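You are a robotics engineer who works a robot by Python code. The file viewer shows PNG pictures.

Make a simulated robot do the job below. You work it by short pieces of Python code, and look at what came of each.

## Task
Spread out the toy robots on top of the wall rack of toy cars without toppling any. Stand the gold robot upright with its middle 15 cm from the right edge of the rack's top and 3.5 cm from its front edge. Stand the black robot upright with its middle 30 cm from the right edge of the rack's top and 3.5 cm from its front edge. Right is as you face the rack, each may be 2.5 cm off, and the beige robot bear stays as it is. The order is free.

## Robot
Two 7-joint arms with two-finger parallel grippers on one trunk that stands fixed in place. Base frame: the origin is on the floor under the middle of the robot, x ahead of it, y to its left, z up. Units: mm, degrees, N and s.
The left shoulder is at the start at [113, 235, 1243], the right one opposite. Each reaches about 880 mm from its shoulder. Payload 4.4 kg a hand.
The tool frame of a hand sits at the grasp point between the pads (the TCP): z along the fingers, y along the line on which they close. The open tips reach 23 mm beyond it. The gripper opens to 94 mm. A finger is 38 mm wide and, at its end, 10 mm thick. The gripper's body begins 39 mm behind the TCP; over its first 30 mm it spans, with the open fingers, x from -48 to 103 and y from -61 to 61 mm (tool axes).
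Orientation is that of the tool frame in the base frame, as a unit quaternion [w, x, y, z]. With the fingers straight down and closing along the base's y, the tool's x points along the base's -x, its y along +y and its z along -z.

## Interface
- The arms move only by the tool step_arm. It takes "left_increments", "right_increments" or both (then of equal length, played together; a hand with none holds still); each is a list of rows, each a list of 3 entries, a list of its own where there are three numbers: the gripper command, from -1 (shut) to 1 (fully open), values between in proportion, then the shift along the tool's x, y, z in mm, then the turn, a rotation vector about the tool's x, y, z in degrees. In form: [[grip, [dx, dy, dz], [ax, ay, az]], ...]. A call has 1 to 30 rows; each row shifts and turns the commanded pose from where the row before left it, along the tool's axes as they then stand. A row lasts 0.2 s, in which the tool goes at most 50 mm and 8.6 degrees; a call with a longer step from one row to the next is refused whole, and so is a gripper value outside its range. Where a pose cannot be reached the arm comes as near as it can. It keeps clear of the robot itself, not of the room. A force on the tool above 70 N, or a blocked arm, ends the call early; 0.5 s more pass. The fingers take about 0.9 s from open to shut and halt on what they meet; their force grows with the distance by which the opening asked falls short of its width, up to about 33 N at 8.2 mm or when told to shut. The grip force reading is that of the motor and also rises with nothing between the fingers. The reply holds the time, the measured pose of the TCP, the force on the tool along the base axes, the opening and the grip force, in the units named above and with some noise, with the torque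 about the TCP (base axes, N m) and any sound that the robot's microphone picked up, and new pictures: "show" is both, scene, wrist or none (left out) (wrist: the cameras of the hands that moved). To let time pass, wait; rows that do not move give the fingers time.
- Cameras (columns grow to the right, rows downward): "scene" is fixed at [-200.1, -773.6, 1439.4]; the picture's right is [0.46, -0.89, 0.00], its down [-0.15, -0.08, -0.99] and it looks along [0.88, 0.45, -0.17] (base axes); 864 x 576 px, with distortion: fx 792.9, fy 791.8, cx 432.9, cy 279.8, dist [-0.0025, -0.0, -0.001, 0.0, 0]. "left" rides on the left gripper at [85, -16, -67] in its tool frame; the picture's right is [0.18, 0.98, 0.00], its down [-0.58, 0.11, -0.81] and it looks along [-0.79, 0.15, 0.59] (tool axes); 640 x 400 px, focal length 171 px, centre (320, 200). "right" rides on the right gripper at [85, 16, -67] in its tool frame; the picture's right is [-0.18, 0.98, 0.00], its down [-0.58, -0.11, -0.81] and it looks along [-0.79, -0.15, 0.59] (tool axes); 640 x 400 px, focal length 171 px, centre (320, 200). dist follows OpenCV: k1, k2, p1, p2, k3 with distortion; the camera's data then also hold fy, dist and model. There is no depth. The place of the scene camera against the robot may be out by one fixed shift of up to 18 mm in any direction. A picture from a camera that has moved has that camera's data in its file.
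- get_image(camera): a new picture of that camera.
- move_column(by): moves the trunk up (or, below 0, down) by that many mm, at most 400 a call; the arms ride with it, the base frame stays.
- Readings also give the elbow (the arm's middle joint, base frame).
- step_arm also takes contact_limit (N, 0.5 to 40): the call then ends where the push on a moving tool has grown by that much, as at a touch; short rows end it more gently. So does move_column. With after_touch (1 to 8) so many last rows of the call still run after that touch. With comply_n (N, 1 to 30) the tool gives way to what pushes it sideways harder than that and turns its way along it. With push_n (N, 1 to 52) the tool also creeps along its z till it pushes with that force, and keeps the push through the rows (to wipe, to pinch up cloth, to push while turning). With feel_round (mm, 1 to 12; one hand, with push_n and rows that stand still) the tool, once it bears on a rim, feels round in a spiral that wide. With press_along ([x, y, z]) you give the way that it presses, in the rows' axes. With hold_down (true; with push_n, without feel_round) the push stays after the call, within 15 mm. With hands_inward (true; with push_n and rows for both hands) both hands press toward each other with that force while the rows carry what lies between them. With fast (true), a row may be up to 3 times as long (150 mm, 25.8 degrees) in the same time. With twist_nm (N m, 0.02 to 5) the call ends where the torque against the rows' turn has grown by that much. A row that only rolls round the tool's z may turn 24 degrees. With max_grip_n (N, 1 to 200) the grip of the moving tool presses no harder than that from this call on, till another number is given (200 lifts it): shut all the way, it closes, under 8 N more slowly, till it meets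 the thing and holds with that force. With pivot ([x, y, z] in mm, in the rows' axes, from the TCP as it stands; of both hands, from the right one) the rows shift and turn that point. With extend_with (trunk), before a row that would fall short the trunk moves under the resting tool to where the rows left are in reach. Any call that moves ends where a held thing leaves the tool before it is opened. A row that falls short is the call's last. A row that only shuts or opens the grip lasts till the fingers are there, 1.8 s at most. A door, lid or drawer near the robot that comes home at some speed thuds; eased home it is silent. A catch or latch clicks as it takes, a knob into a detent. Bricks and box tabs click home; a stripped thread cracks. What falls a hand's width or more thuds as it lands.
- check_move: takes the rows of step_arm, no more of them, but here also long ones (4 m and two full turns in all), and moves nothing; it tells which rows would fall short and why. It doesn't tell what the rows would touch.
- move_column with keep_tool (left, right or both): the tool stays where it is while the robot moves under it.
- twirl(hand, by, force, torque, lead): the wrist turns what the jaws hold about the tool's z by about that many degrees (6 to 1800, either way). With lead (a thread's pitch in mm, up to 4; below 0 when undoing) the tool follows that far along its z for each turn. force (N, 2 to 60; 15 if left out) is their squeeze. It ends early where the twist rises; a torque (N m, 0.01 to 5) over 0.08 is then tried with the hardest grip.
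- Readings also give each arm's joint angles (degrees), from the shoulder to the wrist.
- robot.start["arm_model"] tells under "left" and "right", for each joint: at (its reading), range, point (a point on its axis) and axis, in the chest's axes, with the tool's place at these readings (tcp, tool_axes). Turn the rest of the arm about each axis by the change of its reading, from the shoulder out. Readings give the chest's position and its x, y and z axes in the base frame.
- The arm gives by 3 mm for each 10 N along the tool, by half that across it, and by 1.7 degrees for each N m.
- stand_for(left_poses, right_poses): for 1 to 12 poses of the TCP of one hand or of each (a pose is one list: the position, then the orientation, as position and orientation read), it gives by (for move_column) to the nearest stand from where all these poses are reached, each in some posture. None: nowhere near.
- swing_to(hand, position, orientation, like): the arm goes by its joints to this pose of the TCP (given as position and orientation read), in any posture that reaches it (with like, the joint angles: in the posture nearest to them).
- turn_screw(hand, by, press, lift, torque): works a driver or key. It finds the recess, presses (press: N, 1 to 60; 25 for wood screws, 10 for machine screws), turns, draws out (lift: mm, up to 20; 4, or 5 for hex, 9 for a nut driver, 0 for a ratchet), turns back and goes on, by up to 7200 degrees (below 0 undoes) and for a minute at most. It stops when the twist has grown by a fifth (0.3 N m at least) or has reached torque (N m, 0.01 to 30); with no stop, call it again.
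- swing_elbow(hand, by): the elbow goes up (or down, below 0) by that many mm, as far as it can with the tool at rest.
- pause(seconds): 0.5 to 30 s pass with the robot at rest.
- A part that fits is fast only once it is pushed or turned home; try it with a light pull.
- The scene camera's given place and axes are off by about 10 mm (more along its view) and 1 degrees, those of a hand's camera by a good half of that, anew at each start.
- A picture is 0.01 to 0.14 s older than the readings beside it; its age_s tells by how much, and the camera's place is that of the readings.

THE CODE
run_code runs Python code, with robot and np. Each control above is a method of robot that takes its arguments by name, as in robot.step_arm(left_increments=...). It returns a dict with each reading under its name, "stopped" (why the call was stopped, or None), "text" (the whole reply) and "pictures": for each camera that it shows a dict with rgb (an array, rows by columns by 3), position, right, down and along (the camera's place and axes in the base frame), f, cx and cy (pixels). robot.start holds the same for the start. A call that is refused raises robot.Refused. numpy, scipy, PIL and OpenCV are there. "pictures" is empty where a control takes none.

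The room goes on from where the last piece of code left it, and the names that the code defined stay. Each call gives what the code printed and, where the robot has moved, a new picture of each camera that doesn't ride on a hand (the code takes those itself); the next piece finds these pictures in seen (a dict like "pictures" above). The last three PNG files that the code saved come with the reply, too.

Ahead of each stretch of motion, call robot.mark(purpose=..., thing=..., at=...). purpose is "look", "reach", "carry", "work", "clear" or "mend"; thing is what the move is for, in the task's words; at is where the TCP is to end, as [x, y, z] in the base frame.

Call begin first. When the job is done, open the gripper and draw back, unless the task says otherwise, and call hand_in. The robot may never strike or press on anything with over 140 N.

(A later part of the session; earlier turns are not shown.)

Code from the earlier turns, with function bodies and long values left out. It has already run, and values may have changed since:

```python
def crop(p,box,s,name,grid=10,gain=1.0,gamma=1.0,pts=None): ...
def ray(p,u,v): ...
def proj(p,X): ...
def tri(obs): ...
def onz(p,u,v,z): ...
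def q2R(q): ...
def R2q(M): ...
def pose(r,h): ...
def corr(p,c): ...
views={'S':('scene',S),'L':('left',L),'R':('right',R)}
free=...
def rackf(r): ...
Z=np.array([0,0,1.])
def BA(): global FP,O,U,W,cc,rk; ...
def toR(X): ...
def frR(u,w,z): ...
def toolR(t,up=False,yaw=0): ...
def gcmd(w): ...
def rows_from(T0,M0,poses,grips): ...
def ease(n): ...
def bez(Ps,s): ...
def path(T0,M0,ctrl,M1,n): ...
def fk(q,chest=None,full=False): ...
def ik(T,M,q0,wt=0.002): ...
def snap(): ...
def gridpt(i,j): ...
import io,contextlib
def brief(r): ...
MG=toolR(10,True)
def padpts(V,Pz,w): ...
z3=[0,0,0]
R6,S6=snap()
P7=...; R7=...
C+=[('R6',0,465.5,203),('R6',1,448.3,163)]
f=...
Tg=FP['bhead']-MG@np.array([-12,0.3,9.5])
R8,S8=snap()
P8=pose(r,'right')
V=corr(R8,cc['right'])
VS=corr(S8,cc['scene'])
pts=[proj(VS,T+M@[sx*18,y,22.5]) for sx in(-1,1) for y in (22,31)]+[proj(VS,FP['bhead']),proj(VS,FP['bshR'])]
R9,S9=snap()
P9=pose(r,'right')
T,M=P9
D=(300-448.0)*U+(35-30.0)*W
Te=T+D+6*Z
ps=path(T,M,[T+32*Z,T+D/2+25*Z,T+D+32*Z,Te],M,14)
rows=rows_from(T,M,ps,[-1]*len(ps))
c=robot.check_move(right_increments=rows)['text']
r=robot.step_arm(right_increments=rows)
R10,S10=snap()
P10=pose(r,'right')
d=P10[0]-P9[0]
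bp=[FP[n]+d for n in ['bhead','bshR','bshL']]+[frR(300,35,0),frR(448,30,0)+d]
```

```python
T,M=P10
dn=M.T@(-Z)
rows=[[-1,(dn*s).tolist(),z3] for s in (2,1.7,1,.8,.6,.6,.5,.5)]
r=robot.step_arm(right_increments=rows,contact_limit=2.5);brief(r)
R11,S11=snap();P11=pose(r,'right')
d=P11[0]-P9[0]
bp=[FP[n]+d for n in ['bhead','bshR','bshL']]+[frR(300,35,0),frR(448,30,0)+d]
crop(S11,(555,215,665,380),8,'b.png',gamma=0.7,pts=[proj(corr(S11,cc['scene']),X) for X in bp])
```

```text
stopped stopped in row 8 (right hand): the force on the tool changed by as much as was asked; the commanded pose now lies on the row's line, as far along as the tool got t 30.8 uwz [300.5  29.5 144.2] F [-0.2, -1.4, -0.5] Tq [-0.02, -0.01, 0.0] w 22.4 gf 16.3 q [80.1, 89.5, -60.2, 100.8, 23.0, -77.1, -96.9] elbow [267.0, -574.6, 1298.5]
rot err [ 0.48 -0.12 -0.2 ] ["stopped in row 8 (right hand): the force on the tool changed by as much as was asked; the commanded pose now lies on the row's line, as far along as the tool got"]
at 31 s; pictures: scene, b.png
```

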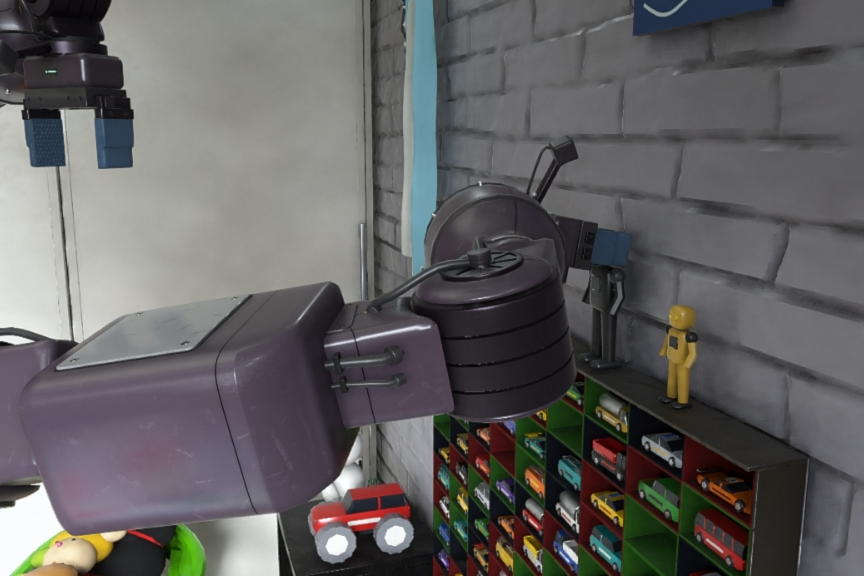

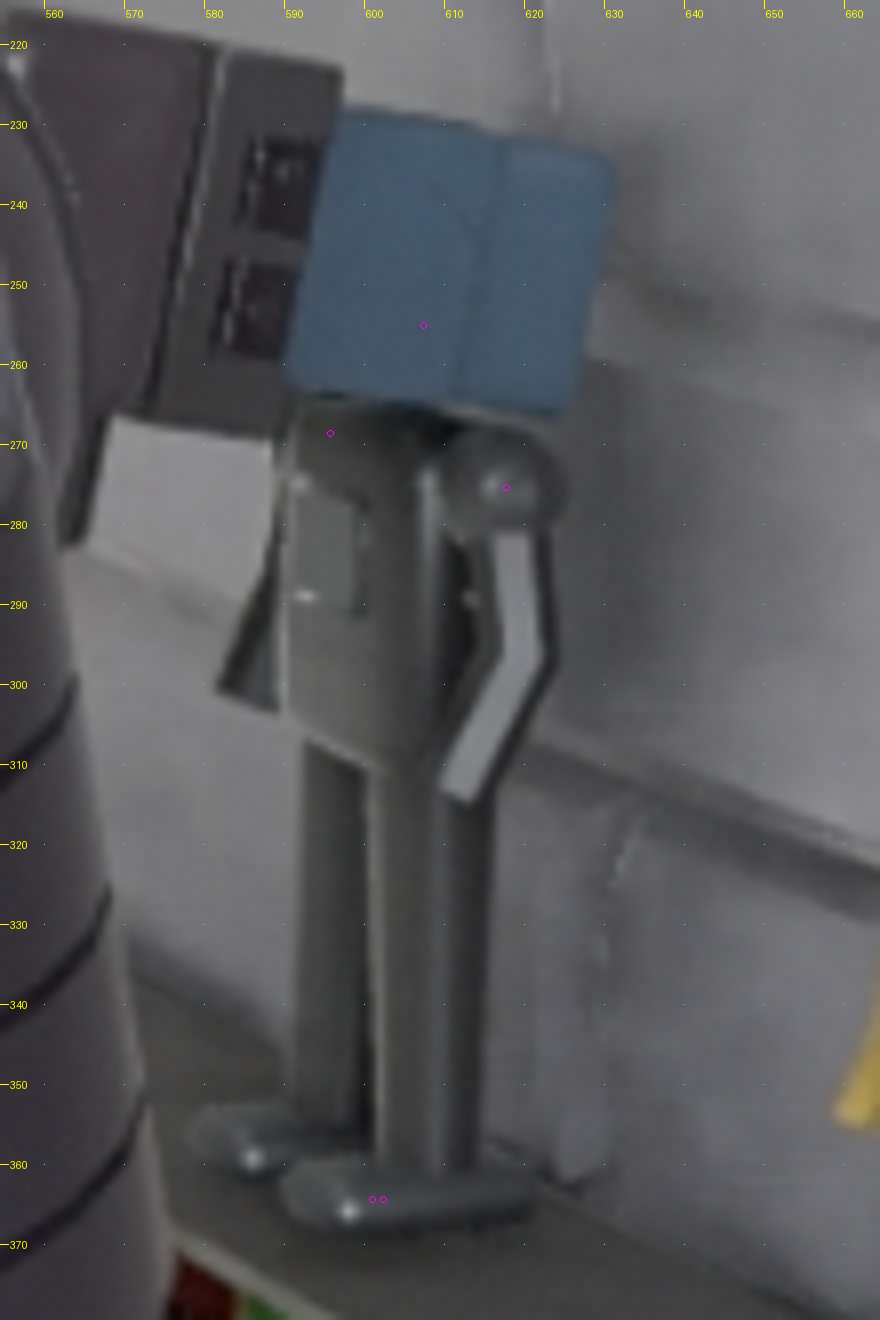

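```python
T,M=P11
Tc=frR(300,-125,180)
ps=path(T,M,[T-60*W+20*Z,Tc],M,9)
rows=[[gcmd(30),z3,z3],[gcmd(46),z3,z3]]+rows_from(T,M,ps,[gcmd(w) for w in (46,46,50,65,80,94,94,94,94)])
c=robot.check_move(right_increments=rows)['text'];print(c);assert 'every row' in c
robot.mark(purpose='clear',thing='black robot',at=Tc.round(1).tolist())
r=robot.step_arm(right_increments=rows);brief(r)
R12,S12=snap();L12=robot.get_image(camera='left')['pictures']['left']
tp=[frR(150,35,0),frR(150,35,92.4),frR(300,35,0),frR(300,35,132.5),FP['bearhead'],FP['bearchest'],O,O+rk[9]*W]
crop(R12,(130,70,560,210),4,'a.png',grid=20,gamma=0.6,pts=[proj(corr(R12,cc['right']),X) for X in tp])
crop(S12,(490,220,820,480),4,'b.png',grid=20,gamma=0.7,pts=[proj(corr(S12,cc['scene']),X) for X in tp])
crop(L12,(0,90,240,250),5,'c.png',grid=20,gamma=0.6,pts=[proj(corr(L12,cc['left']),X) for X in tp])
```

```text
every row is in reach
stopped None t 34.0 uwz [ 301.6 -125.8  180.2] F [0.2, 0.4, 0.3] Tq [-0.01, 0.0, 0.02] w 93.5 gf 0.0 q [84.8, 92.6, -54.8, 125.5, 29.4, -101.2, -94.1] elbow [251.7, -578.5, 1320.5]
rot err [ 0.3  -0.05 -0.15] []
at 34 s; pictures: scene, a.png, b.png, c.png
```

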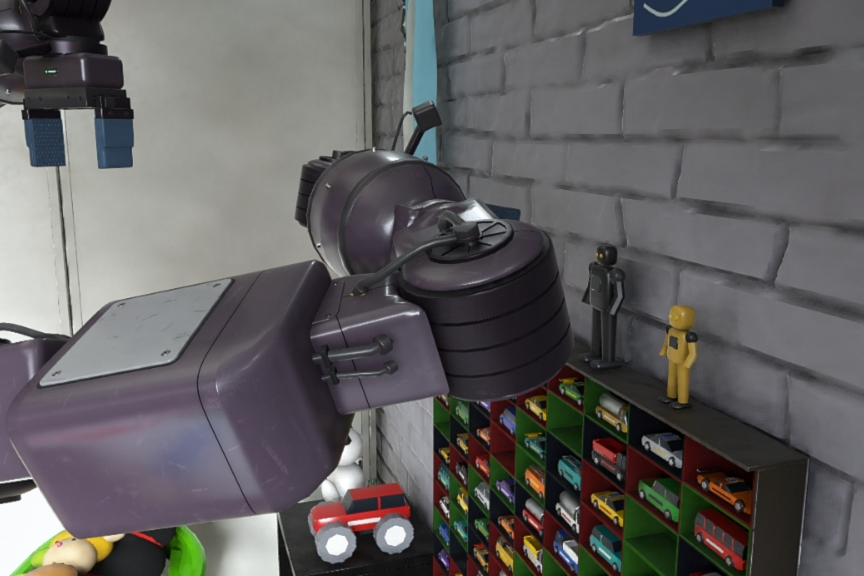

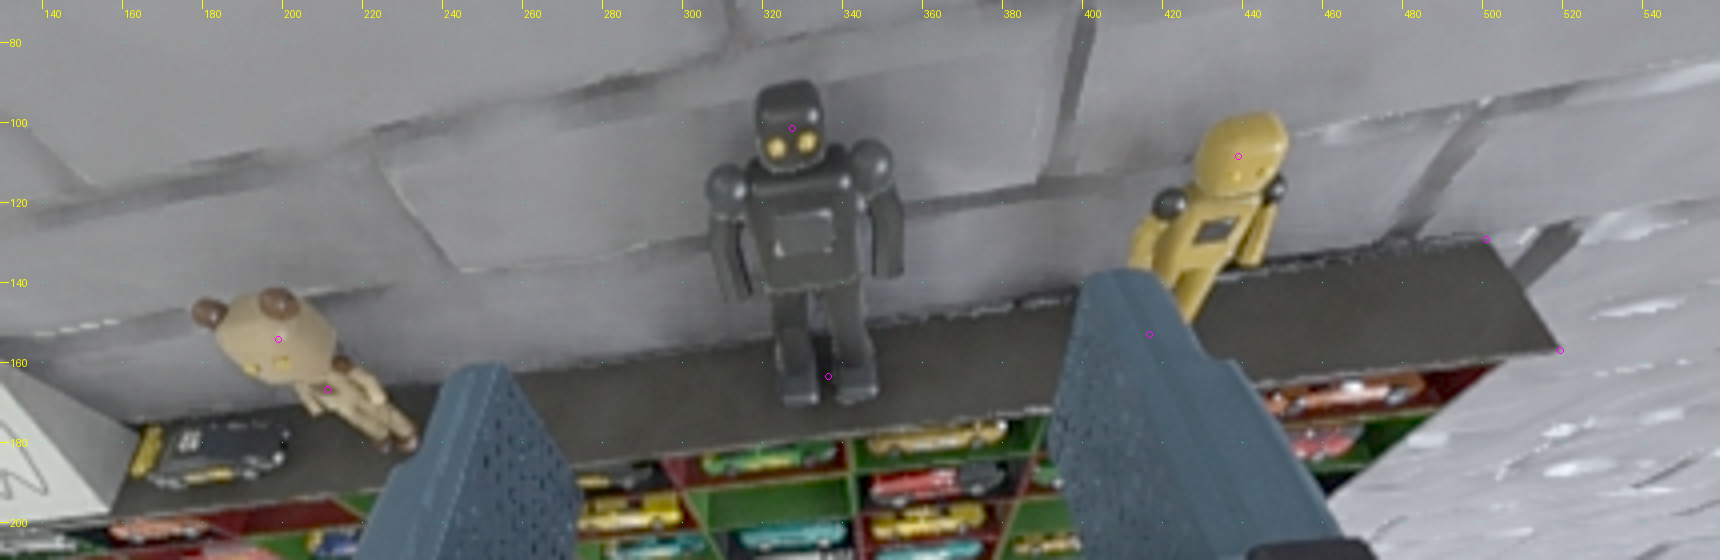

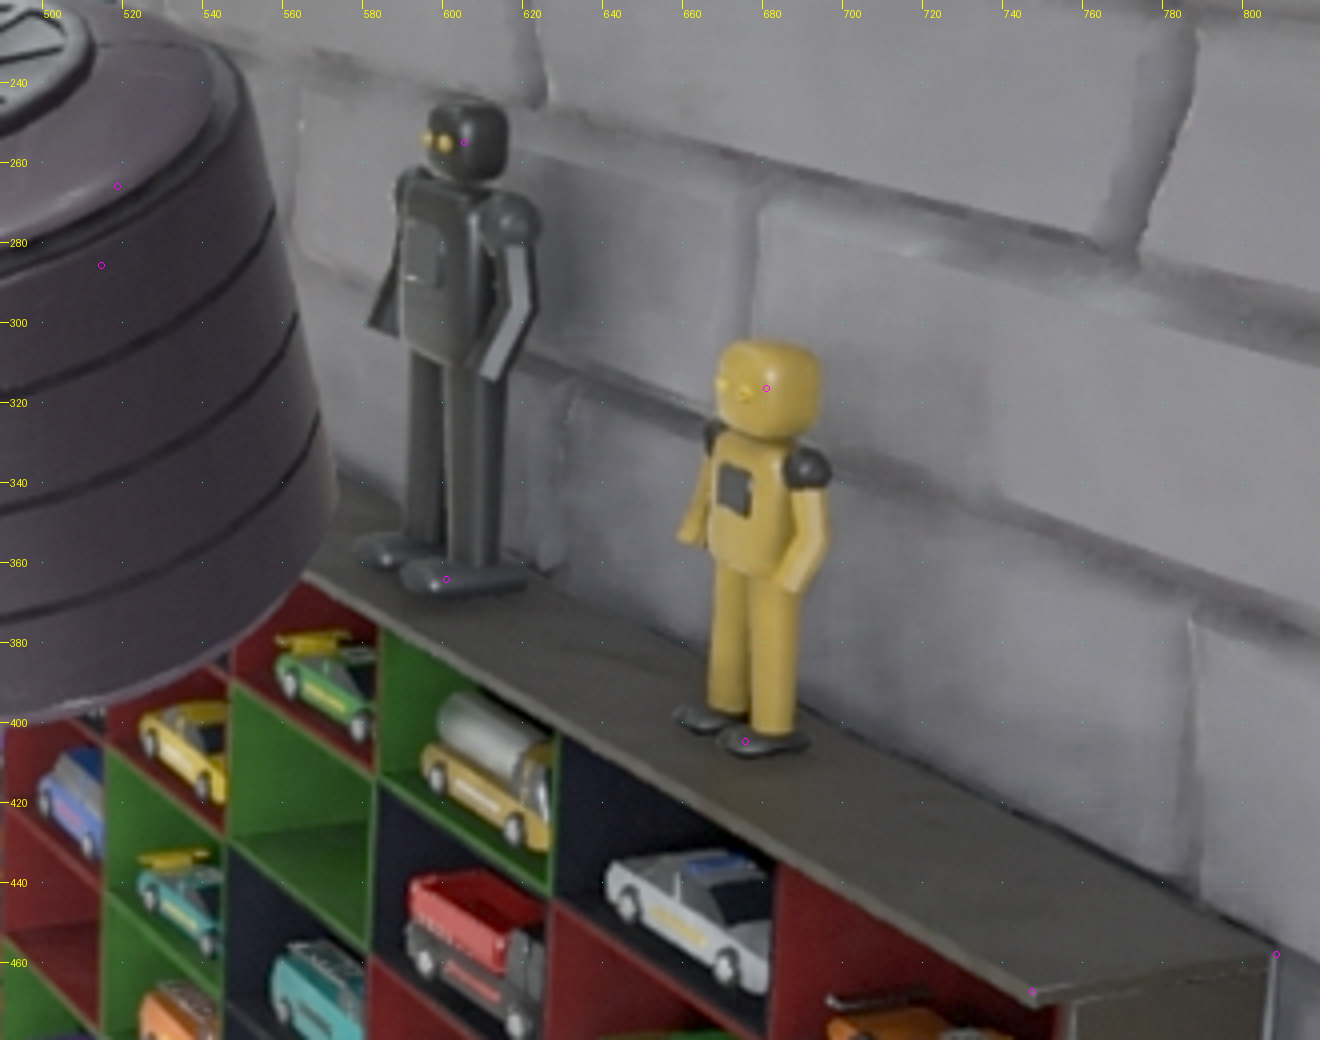

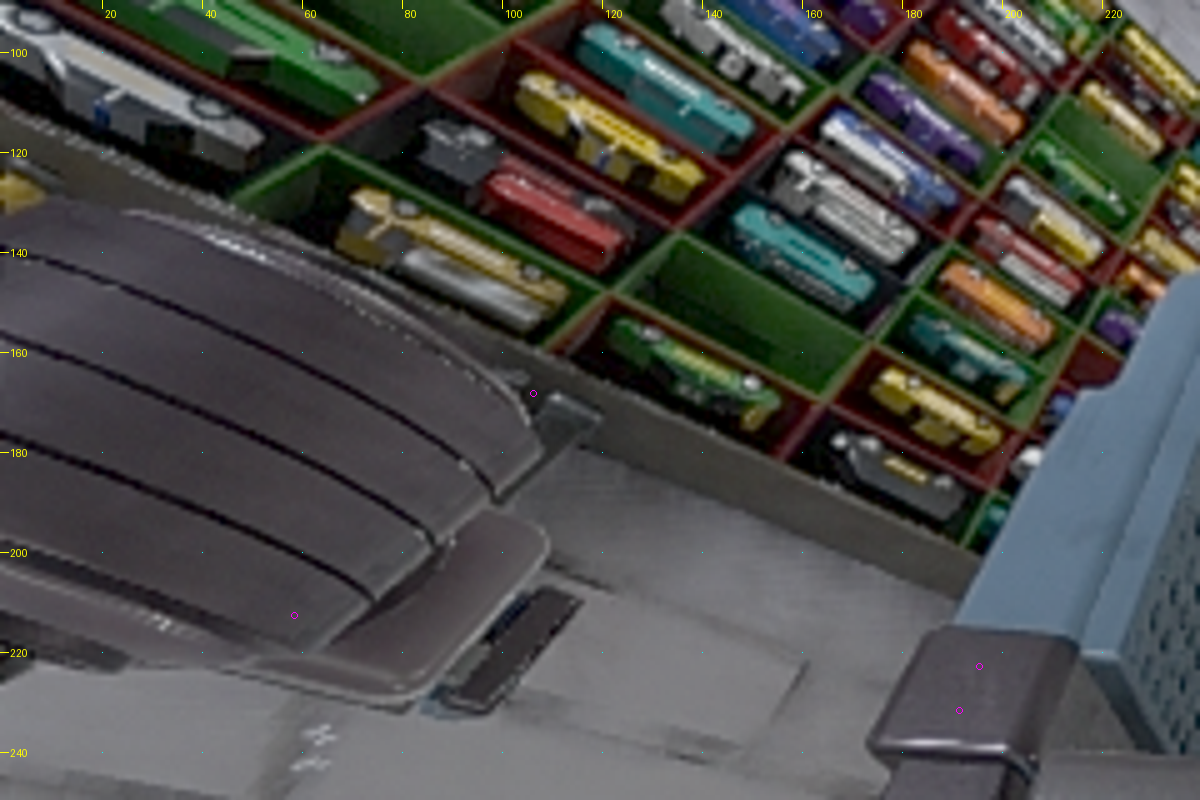

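```python
VR,VS=corr(R12,cc['right']),corr(S12,cc['scene'])
print('gold',toR(tri([(VR,439.8,108.3),(VS,681.7,316.7)])[0]))
print('black',toR(tri([(VR,327,101),(VS,606.2,254.7)])[0]))
```

```text
gold [149.1  35.1  92.6]
black [300.8  36.1 132.7]
at 34 s; pictures: none, as the robot has not moved
```

Request:
hand_in()

```text
Handed in.
```

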